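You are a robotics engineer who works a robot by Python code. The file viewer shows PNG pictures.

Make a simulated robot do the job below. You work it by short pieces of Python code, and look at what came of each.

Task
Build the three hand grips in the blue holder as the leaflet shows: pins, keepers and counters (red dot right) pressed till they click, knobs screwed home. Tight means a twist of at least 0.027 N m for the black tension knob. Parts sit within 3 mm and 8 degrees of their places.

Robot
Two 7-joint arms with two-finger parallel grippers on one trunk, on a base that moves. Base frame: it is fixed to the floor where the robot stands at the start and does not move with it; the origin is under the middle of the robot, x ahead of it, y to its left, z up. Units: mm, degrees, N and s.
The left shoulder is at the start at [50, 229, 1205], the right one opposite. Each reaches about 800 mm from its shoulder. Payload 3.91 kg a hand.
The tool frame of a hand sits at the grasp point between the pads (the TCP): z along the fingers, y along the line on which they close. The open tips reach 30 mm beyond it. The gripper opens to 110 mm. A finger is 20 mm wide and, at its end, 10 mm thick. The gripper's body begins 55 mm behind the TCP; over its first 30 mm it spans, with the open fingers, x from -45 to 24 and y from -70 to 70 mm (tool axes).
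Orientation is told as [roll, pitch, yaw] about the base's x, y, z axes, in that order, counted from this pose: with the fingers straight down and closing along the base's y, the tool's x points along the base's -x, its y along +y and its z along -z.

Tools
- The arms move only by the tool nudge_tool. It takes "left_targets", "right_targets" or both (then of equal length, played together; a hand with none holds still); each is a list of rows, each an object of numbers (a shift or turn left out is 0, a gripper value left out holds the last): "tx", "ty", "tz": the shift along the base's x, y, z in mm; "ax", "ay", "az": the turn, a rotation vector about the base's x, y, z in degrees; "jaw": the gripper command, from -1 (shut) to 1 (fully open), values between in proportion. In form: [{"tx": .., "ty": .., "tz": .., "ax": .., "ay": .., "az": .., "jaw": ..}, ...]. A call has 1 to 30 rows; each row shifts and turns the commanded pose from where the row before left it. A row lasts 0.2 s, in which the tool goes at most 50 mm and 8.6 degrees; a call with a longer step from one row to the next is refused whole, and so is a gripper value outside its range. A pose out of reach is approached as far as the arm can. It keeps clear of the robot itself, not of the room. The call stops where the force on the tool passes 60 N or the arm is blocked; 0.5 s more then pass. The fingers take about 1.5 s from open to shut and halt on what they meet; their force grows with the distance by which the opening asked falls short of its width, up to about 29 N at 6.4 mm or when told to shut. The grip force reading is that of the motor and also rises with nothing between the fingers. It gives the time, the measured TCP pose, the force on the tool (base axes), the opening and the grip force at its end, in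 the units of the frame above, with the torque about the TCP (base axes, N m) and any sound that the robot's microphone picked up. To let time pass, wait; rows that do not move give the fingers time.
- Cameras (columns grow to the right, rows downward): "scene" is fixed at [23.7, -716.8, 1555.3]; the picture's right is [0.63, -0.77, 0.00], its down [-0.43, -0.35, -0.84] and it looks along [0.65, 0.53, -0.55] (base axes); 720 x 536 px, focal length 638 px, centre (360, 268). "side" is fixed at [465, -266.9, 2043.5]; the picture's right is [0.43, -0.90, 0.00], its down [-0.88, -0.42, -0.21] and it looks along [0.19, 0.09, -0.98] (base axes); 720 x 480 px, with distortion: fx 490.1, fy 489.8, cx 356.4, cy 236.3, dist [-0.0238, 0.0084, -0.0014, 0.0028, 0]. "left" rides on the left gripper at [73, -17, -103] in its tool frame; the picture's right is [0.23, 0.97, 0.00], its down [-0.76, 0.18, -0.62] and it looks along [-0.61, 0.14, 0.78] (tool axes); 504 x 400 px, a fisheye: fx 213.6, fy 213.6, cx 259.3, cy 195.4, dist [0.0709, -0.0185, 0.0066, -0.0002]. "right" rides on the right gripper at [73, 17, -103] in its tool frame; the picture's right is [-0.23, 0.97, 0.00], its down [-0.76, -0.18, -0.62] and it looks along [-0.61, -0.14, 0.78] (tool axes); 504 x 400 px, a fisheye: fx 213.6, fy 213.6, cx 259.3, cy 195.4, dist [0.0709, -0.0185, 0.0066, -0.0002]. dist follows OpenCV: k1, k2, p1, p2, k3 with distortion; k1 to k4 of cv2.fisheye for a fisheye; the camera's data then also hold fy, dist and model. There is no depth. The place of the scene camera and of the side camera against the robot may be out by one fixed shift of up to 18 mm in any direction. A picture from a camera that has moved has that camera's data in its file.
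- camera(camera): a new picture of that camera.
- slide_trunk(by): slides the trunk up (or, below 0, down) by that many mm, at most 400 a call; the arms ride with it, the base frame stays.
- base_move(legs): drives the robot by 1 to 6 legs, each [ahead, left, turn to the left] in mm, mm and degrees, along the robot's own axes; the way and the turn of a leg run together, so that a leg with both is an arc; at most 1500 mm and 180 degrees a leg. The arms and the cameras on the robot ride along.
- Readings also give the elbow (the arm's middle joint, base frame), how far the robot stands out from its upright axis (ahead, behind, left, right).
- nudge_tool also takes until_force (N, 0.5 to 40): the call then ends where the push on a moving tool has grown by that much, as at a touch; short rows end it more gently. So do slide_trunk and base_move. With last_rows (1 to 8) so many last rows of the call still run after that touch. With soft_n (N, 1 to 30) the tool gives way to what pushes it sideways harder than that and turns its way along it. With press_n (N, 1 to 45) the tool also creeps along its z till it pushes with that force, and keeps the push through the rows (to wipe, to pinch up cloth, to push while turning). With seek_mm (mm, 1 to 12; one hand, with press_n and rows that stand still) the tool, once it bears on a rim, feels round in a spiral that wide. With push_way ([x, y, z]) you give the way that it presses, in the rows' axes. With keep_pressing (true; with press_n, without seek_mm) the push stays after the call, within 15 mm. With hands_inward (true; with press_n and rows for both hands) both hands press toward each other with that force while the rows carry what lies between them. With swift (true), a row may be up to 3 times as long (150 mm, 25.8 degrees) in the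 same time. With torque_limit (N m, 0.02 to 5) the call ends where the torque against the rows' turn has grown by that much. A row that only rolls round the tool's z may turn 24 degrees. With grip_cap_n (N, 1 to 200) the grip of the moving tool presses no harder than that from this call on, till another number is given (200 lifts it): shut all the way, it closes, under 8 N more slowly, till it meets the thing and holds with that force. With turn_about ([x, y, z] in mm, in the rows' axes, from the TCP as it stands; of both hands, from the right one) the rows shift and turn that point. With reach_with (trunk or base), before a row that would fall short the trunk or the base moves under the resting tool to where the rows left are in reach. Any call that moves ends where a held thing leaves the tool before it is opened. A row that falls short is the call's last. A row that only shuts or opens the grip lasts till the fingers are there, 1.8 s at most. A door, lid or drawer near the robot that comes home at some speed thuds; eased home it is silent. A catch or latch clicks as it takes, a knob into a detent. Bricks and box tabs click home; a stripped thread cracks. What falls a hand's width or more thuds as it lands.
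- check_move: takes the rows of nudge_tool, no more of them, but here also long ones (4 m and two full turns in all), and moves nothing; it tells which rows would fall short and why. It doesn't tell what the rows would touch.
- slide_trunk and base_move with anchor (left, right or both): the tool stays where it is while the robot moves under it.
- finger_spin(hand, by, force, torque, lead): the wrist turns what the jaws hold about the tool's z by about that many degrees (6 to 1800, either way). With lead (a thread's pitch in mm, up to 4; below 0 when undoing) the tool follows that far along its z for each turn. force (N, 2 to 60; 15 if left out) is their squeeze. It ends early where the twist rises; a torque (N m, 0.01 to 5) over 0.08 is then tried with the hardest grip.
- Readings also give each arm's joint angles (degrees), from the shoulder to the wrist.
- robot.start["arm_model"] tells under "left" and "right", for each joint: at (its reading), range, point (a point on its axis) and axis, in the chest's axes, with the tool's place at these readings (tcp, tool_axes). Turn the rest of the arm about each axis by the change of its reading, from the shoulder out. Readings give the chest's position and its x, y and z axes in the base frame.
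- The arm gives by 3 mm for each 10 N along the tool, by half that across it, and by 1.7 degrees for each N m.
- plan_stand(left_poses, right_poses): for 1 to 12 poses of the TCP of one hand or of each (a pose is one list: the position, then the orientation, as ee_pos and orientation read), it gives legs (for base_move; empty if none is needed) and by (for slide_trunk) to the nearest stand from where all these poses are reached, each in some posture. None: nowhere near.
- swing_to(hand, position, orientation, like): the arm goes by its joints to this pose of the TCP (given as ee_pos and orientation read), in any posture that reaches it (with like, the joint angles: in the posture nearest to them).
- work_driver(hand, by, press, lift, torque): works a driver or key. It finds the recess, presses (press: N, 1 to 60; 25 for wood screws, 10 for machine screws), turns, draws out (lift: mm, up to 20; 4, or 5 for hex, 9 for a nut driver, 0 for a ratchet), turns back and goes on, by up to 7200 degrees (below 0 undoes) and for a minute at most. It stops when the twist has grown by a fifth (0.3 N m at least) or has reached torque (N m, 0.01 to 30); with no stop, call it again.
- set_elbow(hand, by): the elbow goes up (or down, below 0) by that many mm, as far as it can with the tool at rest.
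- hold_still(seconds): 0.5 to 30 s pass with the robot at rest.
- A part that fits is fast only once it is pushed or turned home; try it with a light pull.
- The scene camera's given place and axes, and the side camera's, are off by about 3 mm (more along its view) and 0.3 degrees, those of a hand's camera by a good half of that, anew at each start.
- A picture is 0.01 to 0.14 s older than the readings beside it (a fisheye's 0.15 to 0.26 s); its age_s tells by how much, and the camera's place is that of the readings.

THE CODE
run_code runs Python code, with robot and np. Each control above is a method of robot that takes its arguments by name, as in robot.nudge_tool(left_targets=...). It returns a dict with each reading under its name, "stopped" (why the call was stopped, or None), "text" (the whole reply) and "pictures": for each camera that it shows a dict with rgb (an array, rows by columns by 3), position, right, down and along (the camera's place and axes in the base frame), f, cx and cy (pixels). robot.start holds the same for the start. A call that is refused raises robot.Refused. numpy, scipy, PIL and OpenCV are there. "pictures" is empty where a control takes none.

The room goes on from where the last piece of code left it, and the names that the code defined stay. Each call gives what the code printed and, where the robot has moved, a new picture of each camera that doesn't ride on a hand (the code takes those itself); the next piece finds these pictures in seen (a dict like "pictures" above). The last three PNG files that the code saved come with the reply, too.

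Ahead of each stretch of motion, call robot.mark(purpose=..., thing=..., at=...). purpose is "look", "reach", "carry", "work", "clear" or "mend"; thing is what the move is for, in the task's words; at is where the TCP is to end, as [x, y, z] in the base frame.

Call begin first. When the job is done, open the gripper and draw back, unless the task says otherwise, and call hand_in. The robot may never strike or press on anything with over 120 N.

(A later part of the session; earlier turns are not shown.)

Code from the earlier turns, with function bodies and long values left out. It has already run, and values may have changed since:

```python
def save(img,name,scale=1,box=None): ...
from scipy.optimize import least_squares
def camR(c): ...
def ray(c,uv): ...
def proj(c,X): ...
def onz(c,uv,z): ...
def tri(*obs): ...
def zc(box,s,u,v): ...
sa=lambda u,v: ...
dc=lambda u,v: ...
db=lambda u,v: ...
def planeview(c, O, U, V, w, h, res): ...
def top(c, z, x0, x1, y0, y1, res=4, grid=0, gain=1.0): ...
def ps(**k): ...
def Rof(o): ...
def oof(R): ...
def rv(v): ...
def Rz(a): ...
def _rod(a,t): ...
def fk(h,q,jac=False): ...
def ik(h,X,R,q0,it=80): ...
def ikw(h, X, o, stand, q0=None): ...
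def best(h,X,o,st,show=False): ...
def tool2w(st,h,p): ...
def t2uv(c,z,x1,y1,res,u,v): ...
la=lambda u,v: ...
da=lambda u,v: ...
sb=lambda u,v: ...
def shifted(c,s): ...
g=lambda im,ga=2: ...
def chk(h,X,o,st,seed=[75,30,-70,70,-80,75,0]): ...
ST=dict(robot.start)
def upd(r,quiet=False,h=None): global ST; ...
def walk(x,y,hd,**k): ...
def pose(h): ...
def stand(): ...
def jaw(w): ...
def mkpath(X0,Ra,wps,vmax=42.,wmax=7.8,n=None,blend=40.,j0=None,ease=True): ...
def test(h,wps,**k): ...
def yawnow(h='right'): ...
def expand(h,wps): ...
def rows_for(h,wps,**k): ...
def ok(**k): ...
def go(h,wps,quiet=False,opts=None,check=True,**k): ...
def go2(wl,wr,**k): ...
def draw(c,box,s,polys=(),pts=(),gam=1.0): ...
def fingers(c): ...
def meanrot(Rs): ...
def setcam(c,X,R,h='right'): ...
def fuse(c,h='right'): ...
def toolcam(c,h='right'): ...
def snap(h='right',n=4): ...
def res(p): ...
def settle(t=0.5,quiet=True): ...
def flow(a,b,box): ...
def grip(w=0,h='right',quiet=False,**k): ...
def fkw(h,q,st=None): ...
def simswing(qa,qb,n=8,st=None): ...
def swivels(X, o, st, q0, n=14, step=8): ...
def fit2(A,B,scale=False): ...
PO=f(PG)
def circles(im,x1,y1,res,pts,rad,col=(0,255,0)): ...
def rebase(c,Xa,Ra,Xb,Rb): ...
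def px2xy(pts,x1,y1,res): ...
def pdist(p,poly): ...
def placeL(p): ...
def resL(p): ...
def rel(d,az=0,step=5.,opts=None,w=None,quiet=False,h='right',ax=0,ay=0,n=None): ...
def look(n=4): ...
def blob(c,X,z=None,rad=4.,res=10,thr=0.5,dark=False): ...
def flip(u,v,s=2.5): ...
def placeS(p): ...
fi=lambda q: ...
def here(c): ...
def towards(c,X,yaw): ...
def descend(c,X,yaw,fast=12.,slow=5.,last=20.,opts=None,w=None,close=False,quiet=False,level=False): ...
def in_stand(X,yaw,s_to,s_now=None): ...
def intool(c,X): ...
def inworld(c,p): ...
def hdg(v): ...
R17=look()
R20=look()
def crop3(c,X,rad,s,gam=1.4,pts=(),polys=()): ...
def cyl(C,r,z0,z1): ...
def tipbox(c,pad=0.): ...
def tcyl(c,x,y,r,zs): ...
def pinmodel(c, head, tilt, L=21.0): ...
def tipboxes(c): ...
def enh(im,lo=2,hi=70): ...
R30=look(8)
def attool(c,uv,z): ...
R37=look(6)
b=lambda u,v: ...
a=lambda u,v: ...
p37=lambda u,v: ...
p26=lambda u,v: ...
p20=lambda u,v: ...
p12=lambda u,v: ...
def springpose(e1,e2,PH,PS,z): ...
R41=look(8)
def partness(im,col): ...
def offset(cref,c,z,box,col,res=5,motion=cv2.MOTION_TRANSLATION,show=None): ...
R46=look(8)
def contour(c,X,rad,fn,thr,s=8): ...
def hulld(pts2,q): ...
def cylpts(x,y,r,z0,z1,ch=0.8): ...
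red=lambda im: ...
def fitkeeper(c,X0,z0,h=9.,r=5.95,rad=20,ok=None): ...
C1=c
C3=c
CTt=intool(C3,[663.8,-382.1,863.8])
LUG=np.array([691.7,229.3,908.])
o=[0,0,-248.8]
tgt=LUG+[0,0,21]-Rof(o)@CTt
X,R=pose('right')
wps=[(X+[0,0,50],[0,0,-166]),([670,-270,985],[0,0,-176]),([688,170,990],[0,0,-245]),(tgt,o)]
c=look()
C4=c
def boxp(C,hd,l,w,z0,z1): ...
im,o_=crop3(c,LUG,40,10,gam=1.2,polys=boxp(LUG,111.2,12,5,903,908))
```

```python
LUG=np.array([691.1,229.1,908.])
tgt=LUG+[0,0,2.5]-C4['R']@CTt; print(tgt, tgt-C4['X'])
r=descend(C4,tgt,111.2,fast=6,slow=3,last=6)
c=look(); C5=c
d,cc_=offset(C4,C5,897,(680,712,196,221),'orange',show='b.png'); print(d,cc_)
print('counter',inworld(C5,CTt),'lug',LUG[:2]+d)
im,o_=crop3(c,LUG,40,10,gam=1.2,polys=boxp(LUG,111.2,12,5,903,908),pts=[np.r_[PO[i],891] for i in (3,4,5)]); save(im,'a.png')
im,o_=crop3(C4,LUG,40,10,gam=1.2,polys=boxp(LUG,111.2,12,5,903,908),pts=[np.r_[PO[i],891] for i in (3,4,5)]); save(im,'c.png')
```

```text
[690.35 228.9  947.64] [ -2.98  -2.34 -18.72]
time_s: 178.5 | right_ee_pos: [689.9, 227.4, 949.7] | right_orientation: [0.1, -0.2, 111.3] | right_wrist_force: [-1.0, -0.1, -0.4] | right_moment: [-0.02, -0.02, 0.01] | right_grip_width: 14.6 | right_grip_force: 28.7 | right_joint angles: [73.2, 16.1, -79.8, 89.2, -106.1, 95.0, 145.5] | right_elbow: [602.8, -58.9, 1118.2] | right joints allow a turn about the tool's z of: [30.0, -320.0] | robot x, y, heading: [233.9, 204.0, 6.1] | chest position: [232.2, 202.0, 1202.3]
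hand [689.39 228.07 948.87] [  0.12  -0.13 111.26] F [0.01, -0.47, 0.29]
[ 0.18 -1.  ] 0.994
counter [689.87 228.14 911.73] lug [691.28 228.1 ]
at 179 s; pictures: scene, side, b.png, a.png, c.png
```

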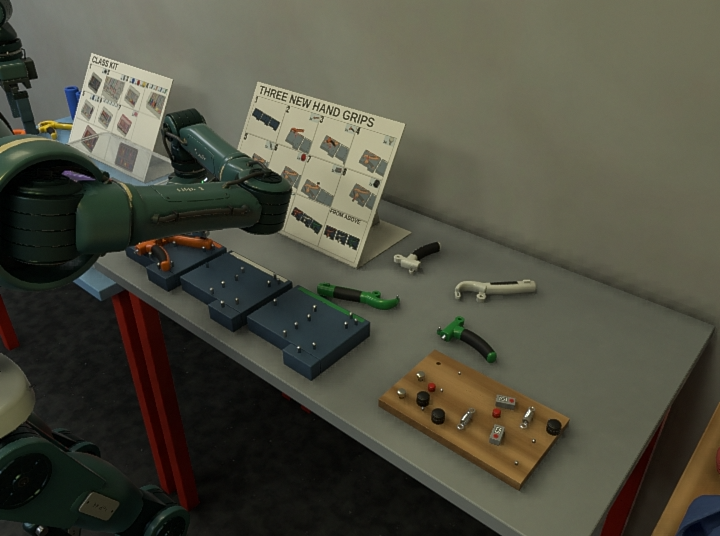

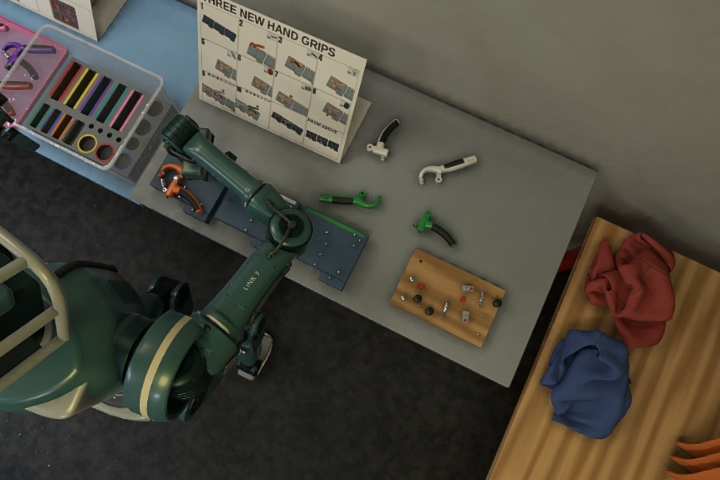

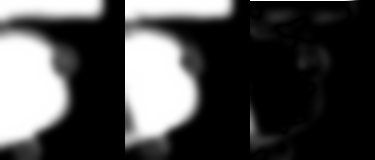

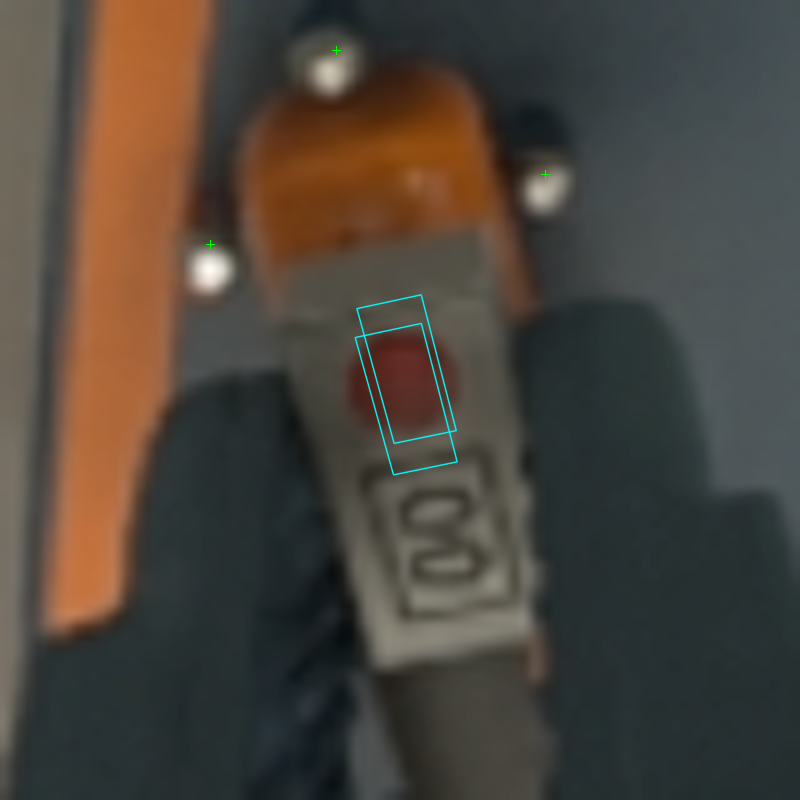

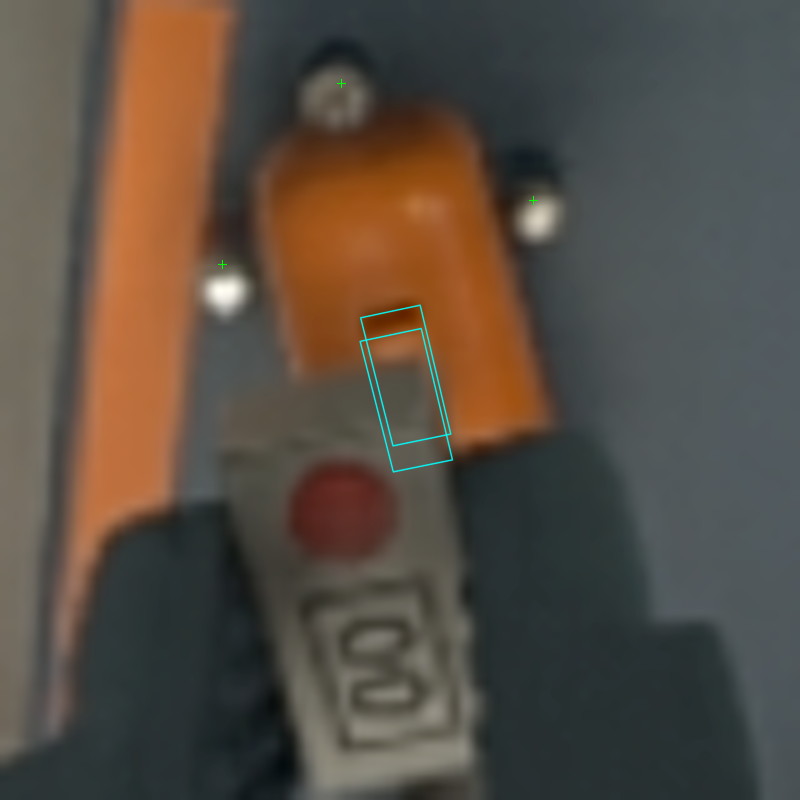

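```python
robot.mark(purpose='work',thing='counter',at=[690.8,228.8,940.0])
ST.pop('heard',None)
rows=[dict(tx=1.4,ty=0.7,tz=-0.7)]+[dict(tz=-1.3) for i in range(8)]
r=upd(robot.nudge_tool(right_targets=rows,until_force=4),h='right')
c=look(); C6=c
print('counter',inworld(c,CTt))
im,o_=crop3(c,LUG,40,10,gam=1.2,polys=boxp(LUG,111.2,12,5,903,908),pts=[np.r_[PO[i],891] for i in (3,4,5)]); save(im,'a.png')
```

```text
time_s: 180.8 | right_ee_pos: [690.4, 227.3, 943.5] | right_orientation: [0.1, -0.2, 111.3] | right_wrist_force: [-0.2, 0.0, -0.2] | right_moment: [0.0, -0.01, 0.0] | right_grip_width: 14.6 | right_grip_force: 28.7 | right_joint angles: [72.8, 16.3, -80.0, 88.9, -106.5, 94.5, 145.1] | right_elbow: [600.3, -58.3, 1115.7] | right joints allow a turn about the tool's z of: [40.0, -320.0] | robot x, y, heading: [233.9, 204.0, 6.1] | chest position: [232.1, 202.0, 1202.2] | stopped in row 6 (right hand): the force on the tool changed by as much as was asked; the commanded pose now lies on the row's line, as far along as the tool got
hand [690.2  227.79 943.51] [  0.06  -0.19 111.21] F [0.36, -0.17, 0.15]
counter [690.71 227.91 906.37]
at 181 s; pictures: scene, side, a.png
```

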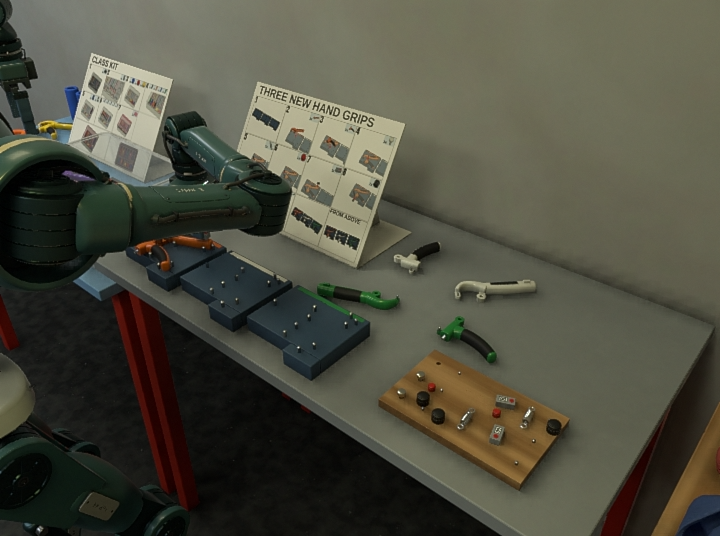

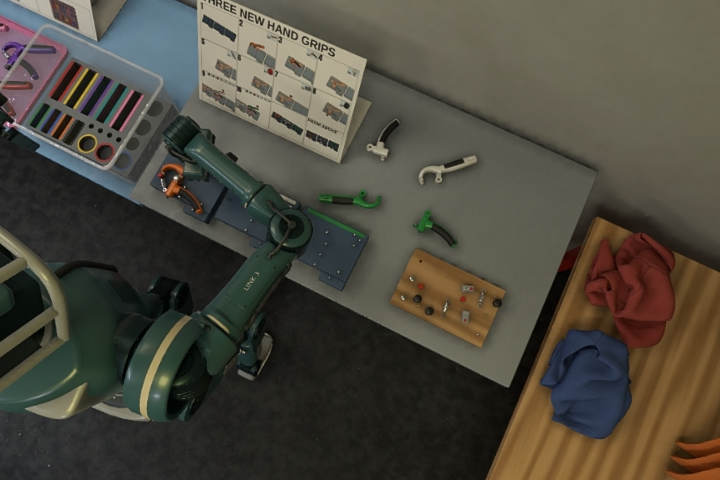

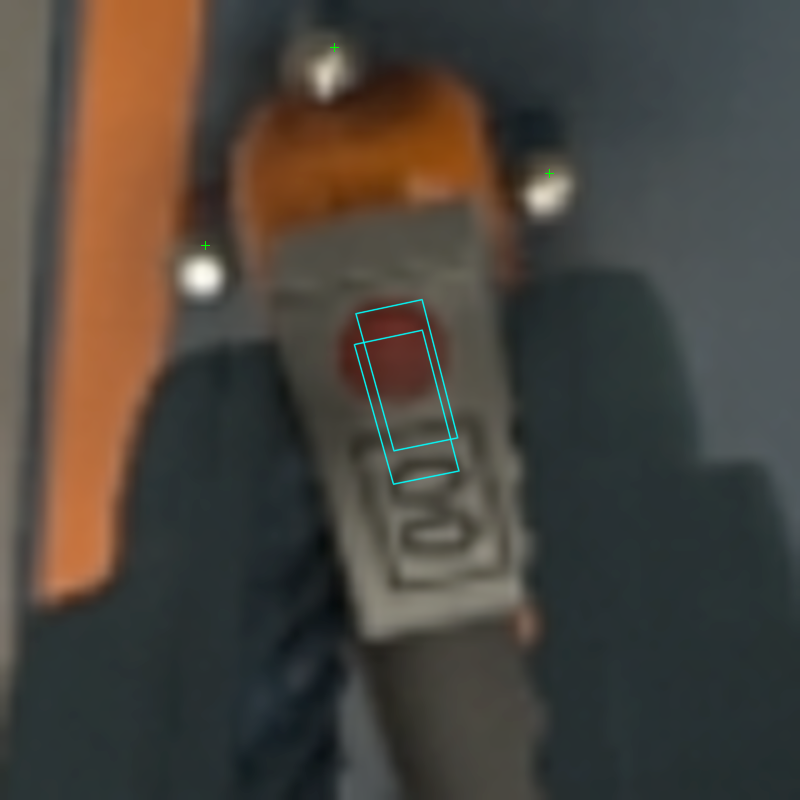

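```python
r=upd(robot.nudge_tool(right_targets=[dict(tx=0.7,ty=1.7,tz=0.3),dict(tz=0.)]),h='right')
r=upd(robot.nudge_tool(right_targets=[{'tz':0.}]*3,press_n=20,seek_mm=2.5),h='right')
c=snap(); C7=c
print('counter',inworld(c,CTt))
im,o_=crop3(c,LUG,40,10,gam=1.2,polys=boxp(LUG,111.2,12,5,903,908),pts=[np.r_[PO[i],891] for i in (3,4,5)]); save(im,'a.png')
```

```text
time_s: 181.8 | right_ee_pos: [692.1, 230.0, 943.8] | right_orientation: [0.1, -0.2, 111.3] | right_wrist_force: [0.4, 0.1, -0.2] | right_moment: [-0.01, -0.03, 0.01] | right_grip_width: 14.6 | right_grip_force: 28.8 | right_joint angles: [72.9, 15.9, -80.0, 88.4, -106.5, 94.5, 145.0] | right_elbow: [604.4, -58.3, 1114.0] | right joints allow a turn about the tool's z of: [40.0, -320.0] | robot x, y, heading: [233.9, 204.0, 6.1] | chest position: [232.2, 202.0, 1202.3]
time_s: 183.7 | right_ee_pos: [691.2, 230.4, 939.9] | right_orientation: [-0.1, 0.4, 111.3] | right_wrist_force: [0.1, -1.1, 2.5] | right_mean force: [-0.31, -0.88, 7.67] | right_moment: [0.02, 0.04, -0.01] | right_grip_width: 14.6 | right_grip_force: 28.1 | right_joint angles: [72.7, 15.4, -80.6, 88.0, -107.2, 94.2, 145.0] | right_elbow: [599.7, -55.1, 1110.8] | right joints allow a turn about the tool's z of: [40.0, -320.0] | the right tool went since the first touch: [0.4, 1.3, -0.8] | robot x, y, heading: [233.9, 204.0, 6.1] | chest position: [232.1, 201.9, 1202.0] | heard: snap | stopped in row 3 (right hand): it sank and bears again, or is held from two sides; the commanded pose is now the measured one
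counter [692.13 231.19 902.87]
at 184 s; pictures: scene, side, a.png
```

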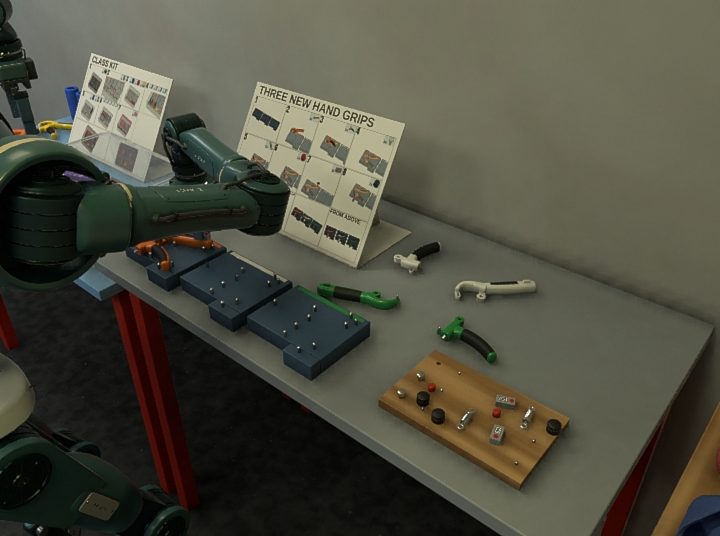

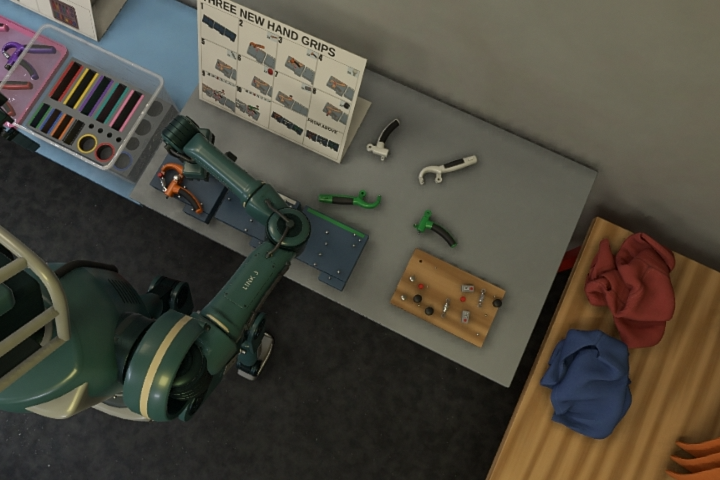

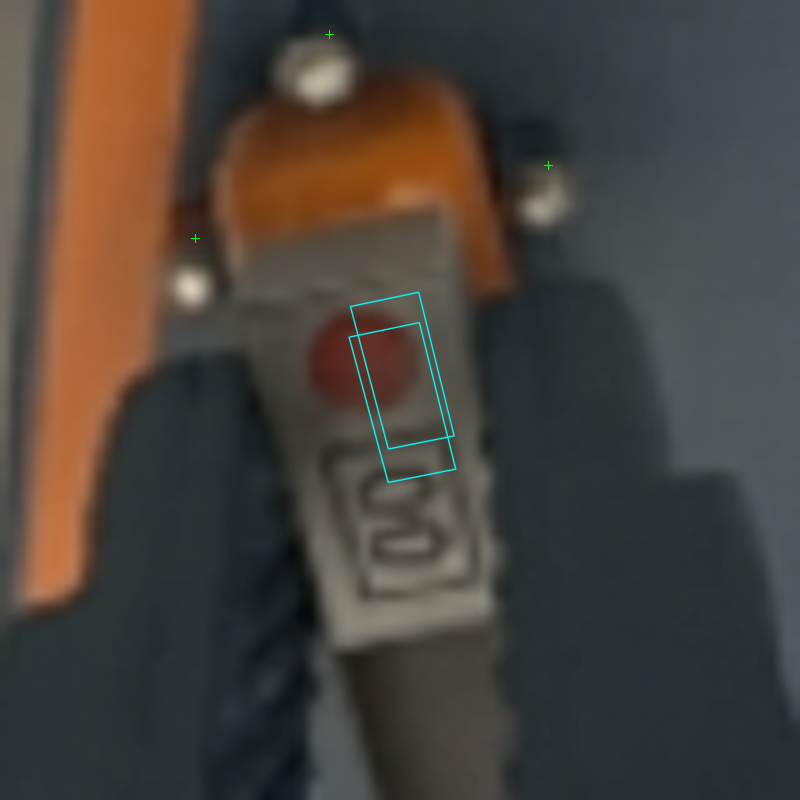

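```python
print(ST['stands out'],ST['trunk travel left (down, up)'])
def Rh(roll,hd=0.):
    # level tool along heading hd; roll 0 = camera on top; positive = about tool z
    R0=np.array([[0,0,1.],[0,-1.,0],[1.,0,0]])  # columns x,y,z
    return Rz(hd)@R0@Rz(roll)
print(np.linalg.det(Rh(0)))
S=np.array([583,307,892.])
ims=[]
for cc in (R20,R30,R37,R46,R17,R41):
    im,o_=crop3(cc,S+[8,0,0],24,10,gam=1.3,pts=[S]); ims.append(im); print(o_)
save(np.vstack([np.hstack(ims[:3]),np.hstack(ims[3:])]),'a.png')
```

```text
[520.0, 295.0, 587.0, 354.0] [-422.0, 81.0]
1.0
(185, 81)
(184, 123)
(183, 127)
(252, 158)
(176, 88)
(254, 156)
at 184 s; pictures: a.png
```

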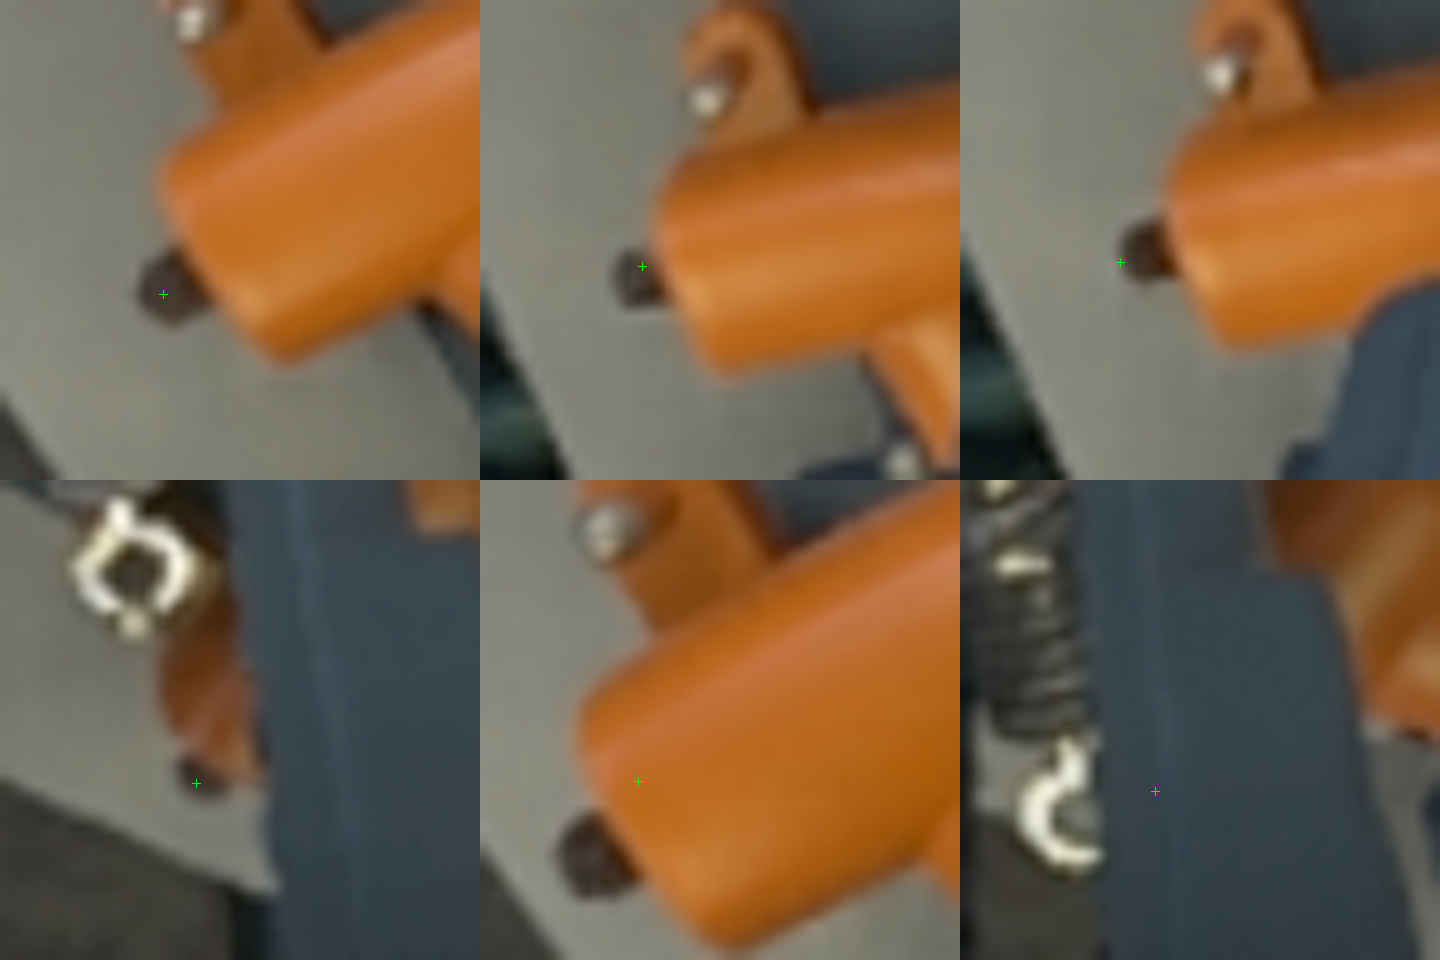

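```python
ims=[top(cc,892,572,652,280,335,8,5,1.2) for cc in (R20,R37,C4)]
save(np.hstack(ims),'a.png')
for st in [(70,200,0,1203),(70,300,0,1203),(20,200,0,1203),(100,150,10,1203),(70,200,0,1100)]:
    print(st)
    for roll in (-90,0,90):
        chk('right',[548,307,892],Rh(roll),st,seed=[30,20,-60,90,-30,50,0])
    chk('right',[613,-393,899],[0,0,-100],st)
```

```text
(70, 200, 0, 1203)
[548 307 892] [ 90.   0. -90.] [ 16.02 -10.53 -61.56  72.39  98.75  61.57   0.86] 0.0 12.5 [212.46  45.01 915.81]
code102:6: UserWarning: Gimbal lock detected. Setting third angle to zero since it is not possible to uniquely determine all angles.
  chk('right',[548,307,892],Rh(roll),st,seed=[30,20,-60,90,-30,50,0])
[548 307 892] [180.  90.   0.] [ 31.8   -5.43 -82.66  72.39 -60.41 -77.58 -83.2 ] 0.0 17.6 [283.85  20.17 943.69]
[548 307 892] [-90.   0.  90.] [ 21.66  -7.96 -69.24  72.39 -73.47 -67.72   2.41] 0.0 15.0 [239.02  32.53 922.72]
[ 613 -393  899] [0, 0, -100] [  75.15   45.06  -81.75   19.19  -91.37   78.63 -106.55] 13.0 17.2 [ 345.98 -234.43 1146.1 ]
(70, 300, 0, 1203)
[548 307 892] [ 90.   0. -90.] [  3.97   0.1  -47.62  90.72  96.02  47.82  -4.49] 0.0 23.1 [154.97  85.27 894.65]
[548 307 892] [180.  90.   0.] [ 29.55  12.76 -80.37  90.71 -60.02 -75.7  -84.29] 0.0 35.8 [274.23  21.84 937.85]
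[548 307 892] [-90.   0.  90.] [ 10.39   5.15 -56.24  90.71 -77.01 -56.1   -2.69] 0.0 28.1 [186.94  59.79 899.85]
[ 613 -393  899] [0, 0, -100] [  73.17   51.37  -74.33   19.19  -97.38   78.15 -113.53] 69.5 17.2 [ 321.27 -159.12 1147.85]
(20, 200, 0, 1203)
[548 307 892] [ 90.   0. -90.] [ 23.78 -12.44 -60.28  63.08 102.13  58.97   4.92] 0.0 10.6 [199.71  54.78 933.44]
[548 307 892] [180.  90.   0.] [ 39.08  -7.58 -84.36  63.09 -54.33 -73.91 -77.86] 0.0 15.4 [263.64  31.7  967.79]
[548 307 892] [-90.   0.  90.] [ 29.55  -9.77 -69.61  63.09 -68.55 -65.14   7.05] 0.0 13.2 [225.23  42.12 943.48]
[ 613 -393  899] [0, 0, -100] [  77.04   36.53  -85.84    6.76  -87.34   74.15 -110.44] 40.3 4.8 [ 324.7  -197.47 1145.95]
(100, 150, 10, 1203)
[548 307 892] [ 90.   0. -90.] [ 14.19 -11.34 -60.52  72.8   96.74  70.88   0.43] 0.0 11.7 [257.48  24.52 914.09]
[548 307 892] [180.  90.   0.] [ 28.07  -6.23 -78.94  72.8  -63.95 -85.36 -85.2 ] 0.0 16.8 [324.99  11.17 934.8 ]
[548 307 892] [-90.   0.  90.] [ 18.73  -9.1  -66.67  72.8  -76.7  -75.94   1.39] 0.0 13.9 [280.68  17.59 918.44]
[ 613 -393  899] [0, 0, -100] [ 62.48  75.67 -76.01  60.56 -89.49  75.65 -86.01] 0.0 39.3 [ 326.02 -342.78 1163.18]
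(70, 200, 0, 1100)
[548 307 892] [ 90.   0. -90.] [ 19.53 -10.53 -61.07  89.56 110.87  66.12 -19.52] 0.0 12.5 [230.02  44.92 819.04]
[548 307 892] [180.  90.   0.] [ 44.    -3.03 -85.23  89.56 -46.07 -88.36 -95.18] 0.0 20.0 [335.54   7.38 879.26]
[548 307 892] [-90.   0.  90.] [ 27.41  -6.87 -68.84  89.55 -61.77 -74.18 -15.58] 0.0 16.1 [267.12  26.66 832.11]
[ 613 -393  899] [0, 0, -100] [  88.41   40.13  -86.32    7.51  -92.81   88.92 -112.65] 1.2 5.5 [ 369.87 -213.5  1094.43]
at 184 s; pictures: a.png
```

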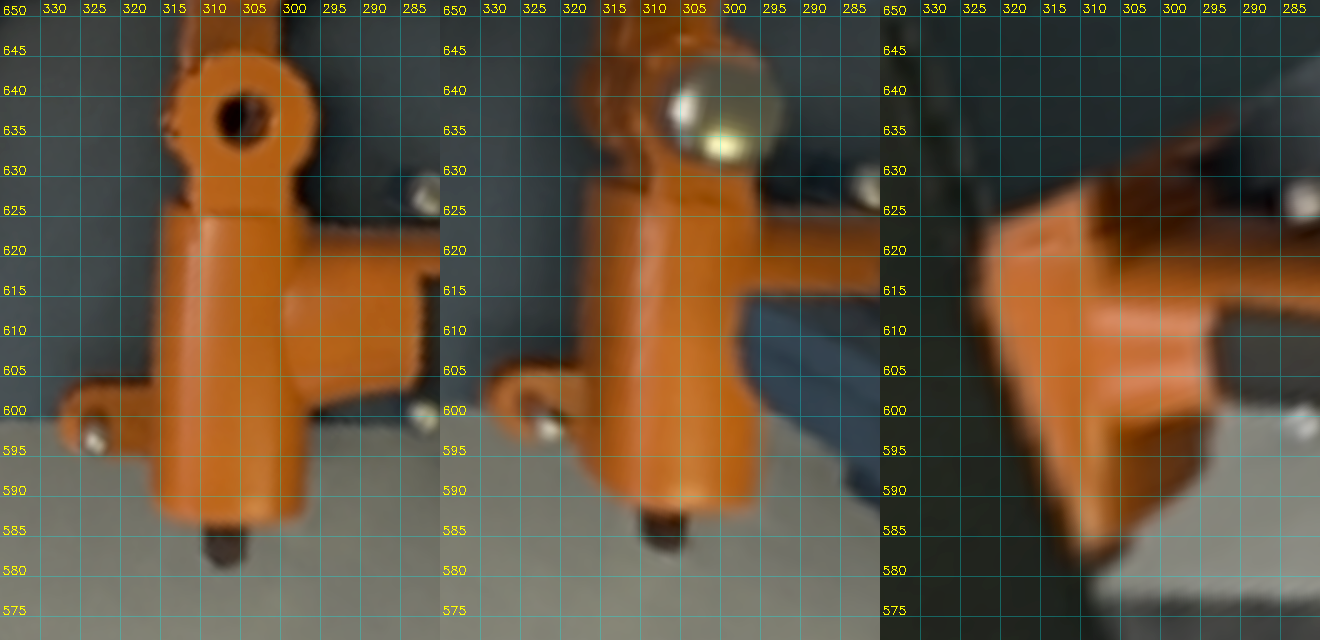

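```python
def to_now(X,R,s_to):
    s=ST['robot x, y, heading']; p,_=in_stand(X,0,s_to); return p,Rz(s[2]-s_to[2])@R
def pl(X,R): return [float(v) for v in list(X)+list(oof(R))]
for st in [(105,160,8),(100,150,10),(120,190,5),(140,200,5),(70,330,0),(120,330,0),(170,330,0),(234,204,6)]:
    P=[pl(*to_now(X,Rh(rl),st)) for X,rl in (([520,307,892],-20),([556,307,892],-20),([556,307,892],90),([556,307,892],160),([470,307,960],-20))]
    r=robot.plan_stand(right_poses=P)
    r2=robot.plan_stand(right_poses=[pl(*to_now([613,-393,z],Rof([0,0,-100]),st)) for z in (899,960)])
    print(st,r['text'],'|',r2['text'])
```

```text
(105, 160, 8) legs: []
by: -100.0 | legs: [[75.0, -75.0, 0.0]]
by: 0.0
(100, 150, 10) legs: []
by: -100.0 | legs: [[75.0, -75.0, 0.0]]
by: 0.0
(120, 190, 5) legs: []
by: -100.0 | legs: [[75.0, -75.0, 0.0]]
by: 0.0
(140, 200, 5) legs: []
by: 0.0 | legs: [[75.0, -75.0, 0.0]]
by: 0.0
(70, 330, 0) legs: []
by: 0.0 | legs: [[150.0, -150.0, 0.0]]
by: -100.0
(120, 330, 0) legs: []
by: 0.0 | legs: [[150.0, -150.0, 0.0]]
by: 0.0
(170, 330, 0) legs: [[-75.0, 0.0, 0.0]]
by: 0.0 | legs: [[75.0, -150.0, 0.0]]
by: 0.0
(234, 204, 6) legs: [[-150.0, 75.0, 0.0]]
by: 0.0 | legs: []
by: 0.0
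at 184 s; pictures: scene, side
```

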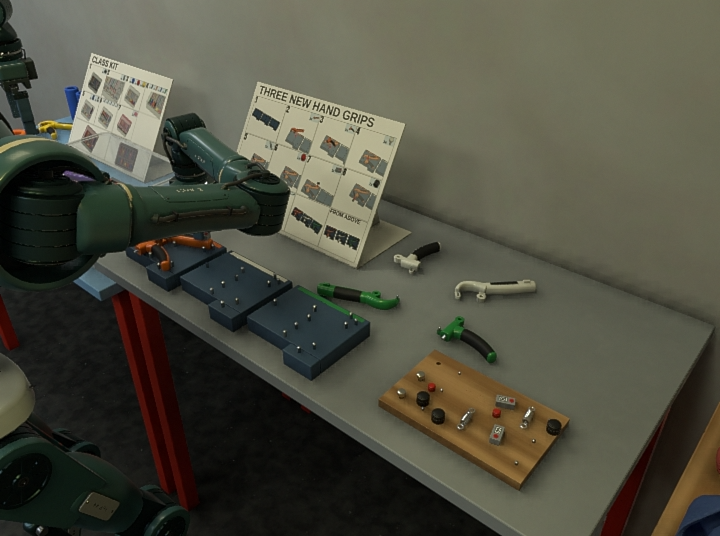

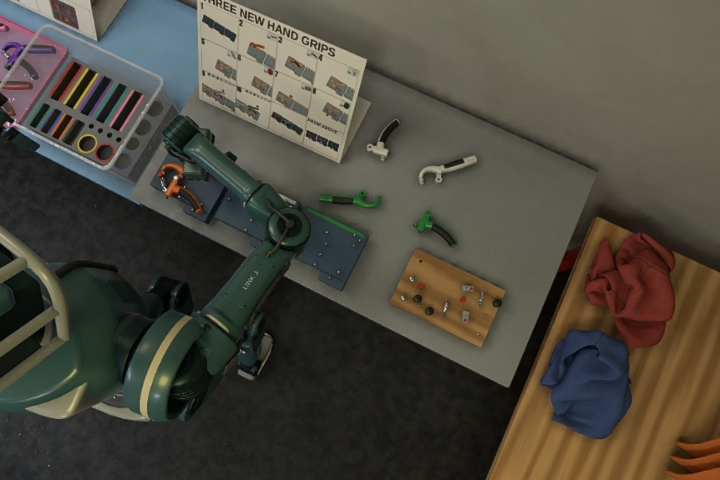

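```python
cl=robot.camera(camera='left')['pictures']['left']
foot=np.array([[-230,30,0],[400,30,0],[400,640,0],[-230,640,0],[-230,30,0.]])
fp=np.vstack([np.linspace(foot[i],foot[i+1],12) for i in range(4)])
save(draw(cl,(0,0,504,400),2,polys=[fp],gam=1.4),'a.png')
cs_=seen['side']; save(draw(cs_,(0,0,720,480),1.5,polys=[fp],gam=1.4),'b.png')
```

```text
at 184 s; pictures: a.png, b.png
```

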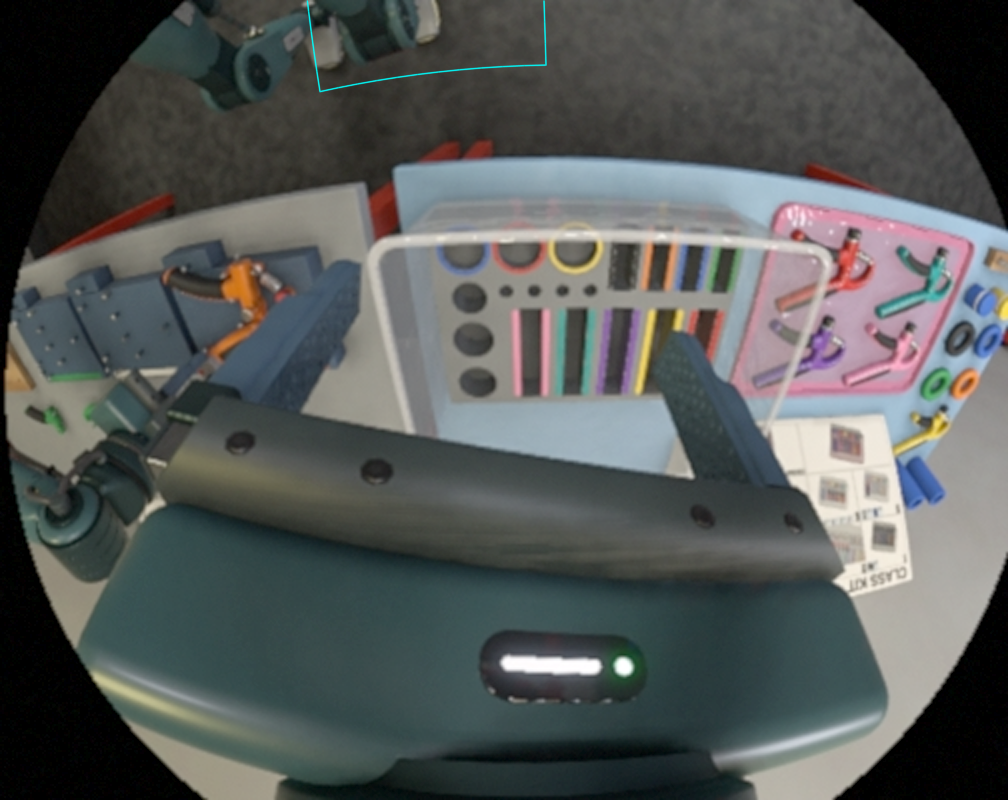

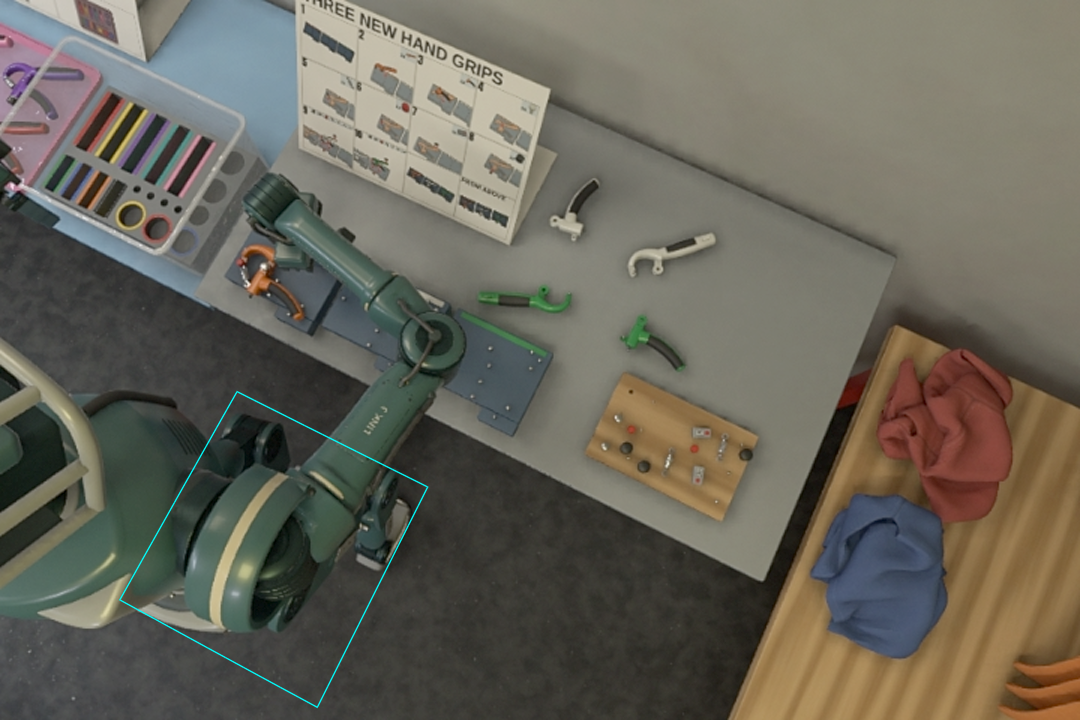

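```python
X,R=pose('right')
robot.mark(purpose='clear',thing='counter',at=[float(X[0]),float(X[1]),985.])
r=upd(robot.nudge_tool(right_targets=[{'jaw':jaw(21)},{'tz':5.}]),h='right')
KN=np.array([613,-393,937.])
robot.mark(purpose='reach',thing='knob',at=[613,-393,899.])
r=go('right',[([X[0],X[1],980],[0,0,-248.8],21),([660,-200,990],[0,0,-135],32),([622,-370,965],[0,0,-103],32),(KN,[0,0,-100],32)],vmax=36)
c=look(); N1=c
im,o_=crop3(c,[613,-393,874],50,8,polys=tipboxes(c)); save(im,'a.png')
save(top(c,880,583,643,-423,-363,12,5,1.5),'b.png')
```

```text
time_s: 184.7 | right_ee_pos: [693.0, 230.6, 942.5] | right_orientation: [-0.1, 0.4, 111.3] | right_wrist_force: [-0.5, -0.1, -0.2] | right_moment: [-0.02, 0.0, -0.04] | right_grip_width: 21.1 | right_grip_force: 0.1 | right_joint angles: [73.0, 15.5, -80.3, 87.9, -106.9, 94.5, 144.9] | right_elbow: [600.2, -55.6, 1116.6] | right joints allow a turn about the tool's z of: [40.0, -320.0] | robot x, y, heading: [233.9, 204.0, 6.1] | chest position: [232.2, 202.0, 1202.3]
time_s: 189.9 | right_ee_pos: [608.8, -395.4, 938.9] | right_orientation: [-0.4, 0.1, -100.0] | right_wrist_force: [0.5, -0.8, -0.2] | right_moment: [-0.01, 0.01, 0.01] | right_grip_width: 32.4 | right_grip_force: 0.1 | right_joint angles: [60.4, 95.6, -77.5, 81.4, -84.5, 73.9, -88.8] | right_elbow: [330.1, -330.2, 1213.8] | right joints allow a turn about the tool's z of: [260.0, -80.0] | robot x, y, heading: [233.9, 204.0, 6.1] | chest position: [232.3, 202.0, 1202.3]
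hand [ 609.77 -395.1   938.73] [  -0.14    0.06 -100.17] F [0.12, -0.24, -0.29]
at 190 s; pictures: scene, side, a.png, b.png
```

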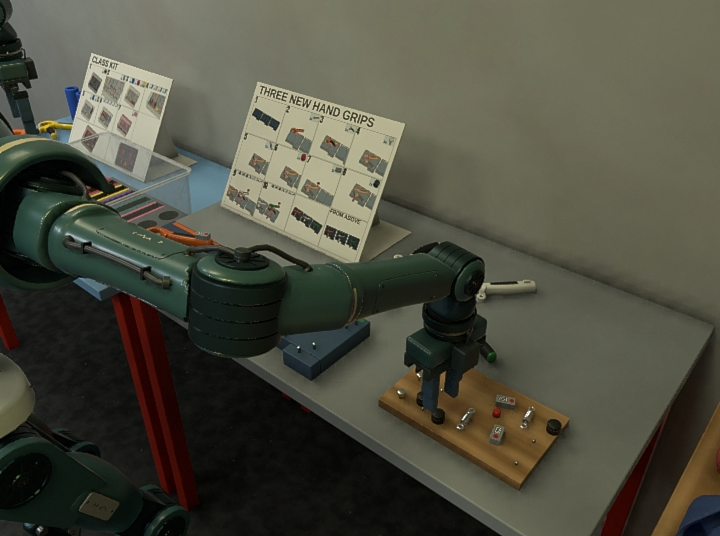

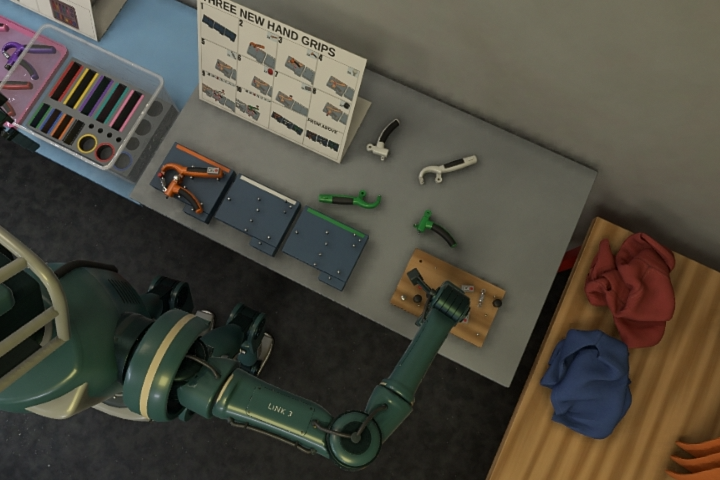

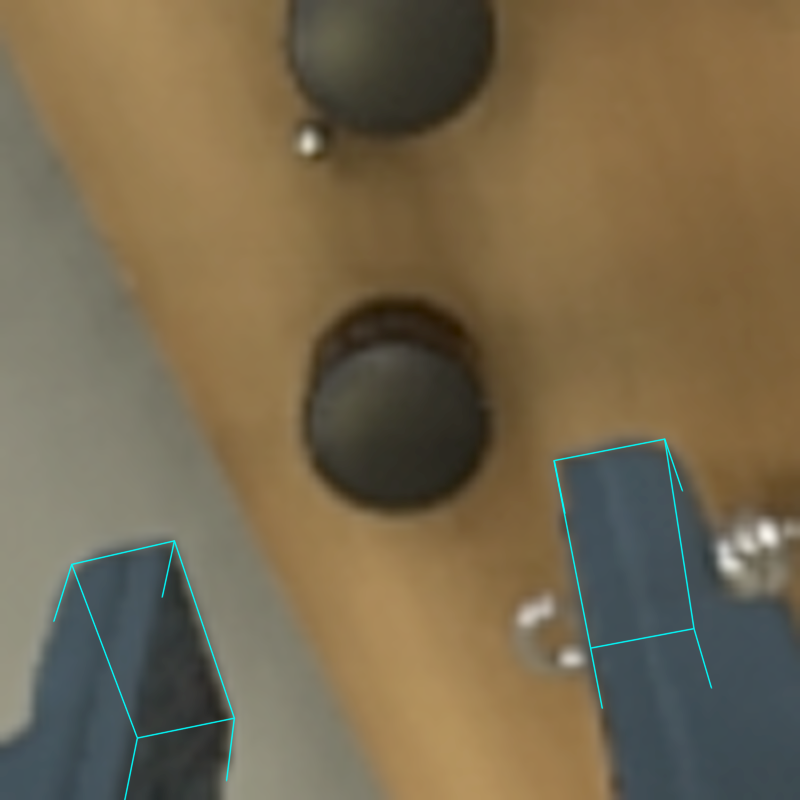

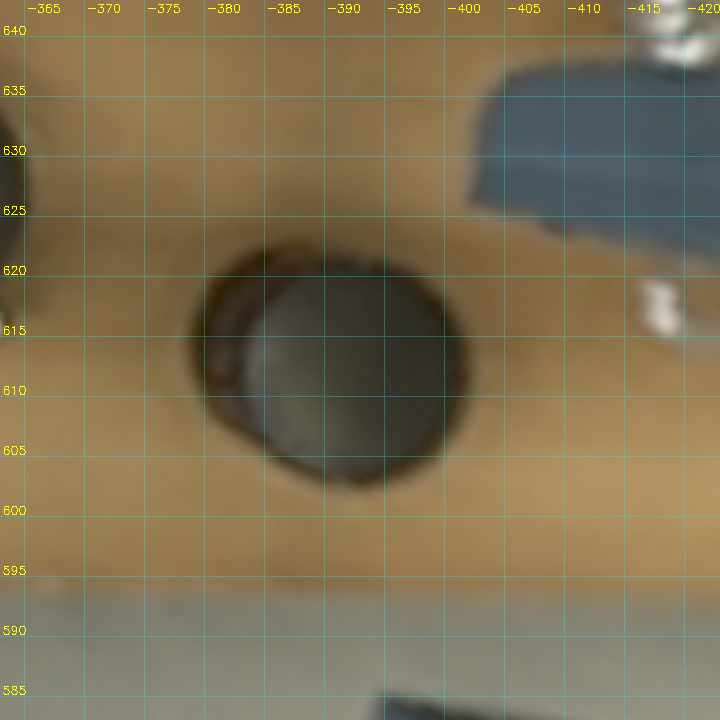

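```python
def dark(im): 
    im=im.astype(np.float32); return 1-im[...,0]/255.
q=contour(N1,[612,-392,872],22,dark,1-85/255.)
s=least_squares(lambda p:hulld(proj(N1,cylpts(p[0],p[1],p[2],863.8,863.8+p[3])),q),[612,-392,9.5,15],loss='cauchy',f_scale=0.2); print(s.x,np.median(np.abs(s.fun)))
p=s.x
im,o_=crop3(N1,[613,-393,874],25,16,polys=cyl(p[:2],p[2],863.8,863.8+p[3]),gam=2.0); save(im,'a.png')
```

```text
[ 613.43 -395.45   12.77    7.89] 0.4976648223334763
at 190 s; pictures: a.png
```

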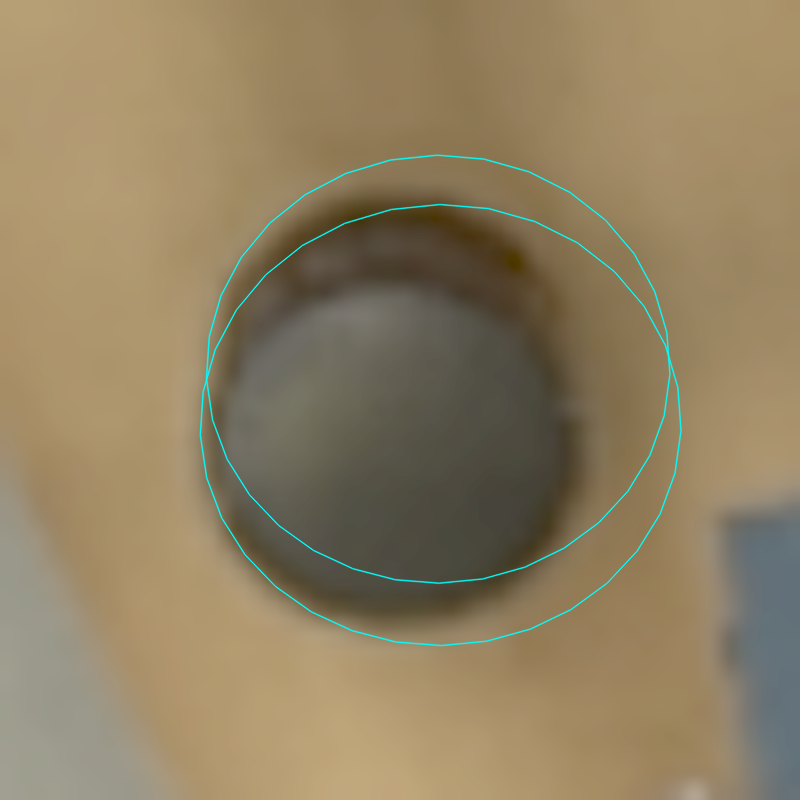

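```python
u,v=proj(N1,[612,-392,872]); u=int(u);v=int(v)
print(N1['rgb'][v,u-16:u+17,0]); print(N1['rgb'][v-18:v+18,u,0])
def darkfill(thr):
    def f(im):
        m=(im[...,0]<thr).astype(np.uint8)
        from scipy.ndimage import binary_fill_holes
        return binary_fill_holes(m).astype(float)
    return f
def fitknob(c,X0,thr,r=None,h=None,rad=24):
    q=contour(c,[X0[0],X0[1],872],rad,darkfill(thr),0.5)
    f=lambda p:hulld(proj(c,cylpts(p[0],p[1],r or p[2],863.8,863.8+(h or p[3]))),q)
    s=least_squares(f,[X0[0],X0[1],9.5,15],loss='cauchy',f_scale=0.2); return s.x,np.median(np.abs(s.fun))
for thr in (55,62,70): print(thr,fitknob(N1,[612,-392],thr))
p,_=fitknob(N1,[612,-392],62)
im,o_=crop3(N1,[613,-393,874],25,16,polys=cyl(p[:2],p[2],863.8,863.8+p[3]),gam=2.0); save(im,'a.png')
```

```text
[117 118 118 118 118 103  65  36  46  48  48  51  52  51  48  45  41  38  37  34  34  30  28  26  25  25  23  22  38  55  64  68  72]
[ 86  86  86  83  80  79  68  40  23  25  28  22  24  43  54  53  48  44  41  40  37  35  33  32  29  28  26  26  26  25  24  25  25  38  75 112]
55 (array([ 611.81, -393.83,    9.83,   13.83]), np.float64(0.07686628028591258))
62 (array([ 611.89, -394.  ,   10.18,   13.15]), np.float64(0.1075860131249442))
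70 (array([ 612.16, -394.67,   11.05,   10.7 ]), np.float64(0.1573493468082532))
at 190 s; pictures: a.png
```

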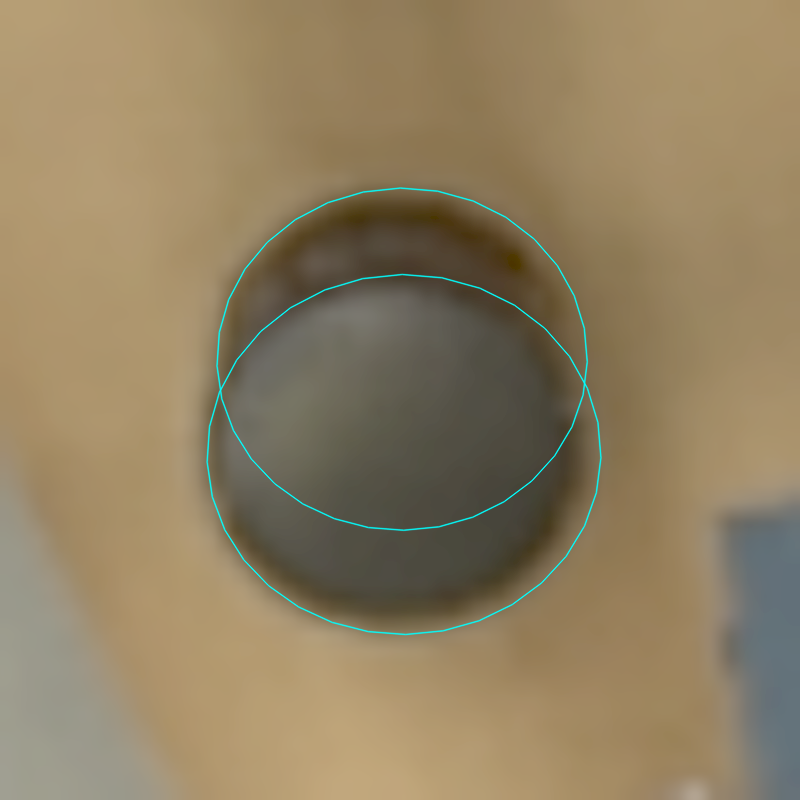

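```python
r=descend(N1,[611.6,-393.6,898.8],-100,fast=5,slow=3,last=12,opts=dict(until_force=4))
c=look(); N2=c
for thr in (45,52): 
    p,e=fitknob(c,[611.6,-393.6],thr,rad=26); print(thr,p,e,intool(c,[p[0],p[1],863.8]))
im,o_=crop3(c,[612,-393.6,874],40,10,polys=cyl([611.6,-393.6],9.7,863.8,877.8),gam=1.8); save(im,'a.png')
```

```text
time_s: 192.7 | right_ee_pos: [613.8, -392.0, 896.2] | right_orientation: [-0.1, 0.1, -100.2] | right_wrist_force: [0.4, 0.5, 0.2] | right_moment: [-0.02, 0.0, -0.01] | right_grip_width: 32.4 | right_grip_force: 0.1 | right_joint angles: [57.0, 92.6, -80.6, 78.9, -83.6, 67.3, -88.9] | right_elbow: [342.8, -329.5, 1202.4] | right joints allow a turn about the tool's z of: [260.0, -80.0] | robot x, y, heading: [233.9, 204.0, 6.1] | chest position: [232.2, 202.0, 1202.3]
hand [ 614.1  -392.16  897.2 ] [  -0.11    0.11 -100.18] F [-0.23, 0.04, 0.02]
45 [ 612.52 -393.62   10.81   11.6 ] 1.228263919669054 [-1.78 -1.23 33.4 ]
52 [ 612.58 -393.56   10.94   11.77] 3.61443407834507 [-1.72 -1.19 33.4 ]
at 193 s; pictures: scene, side, a.png
```

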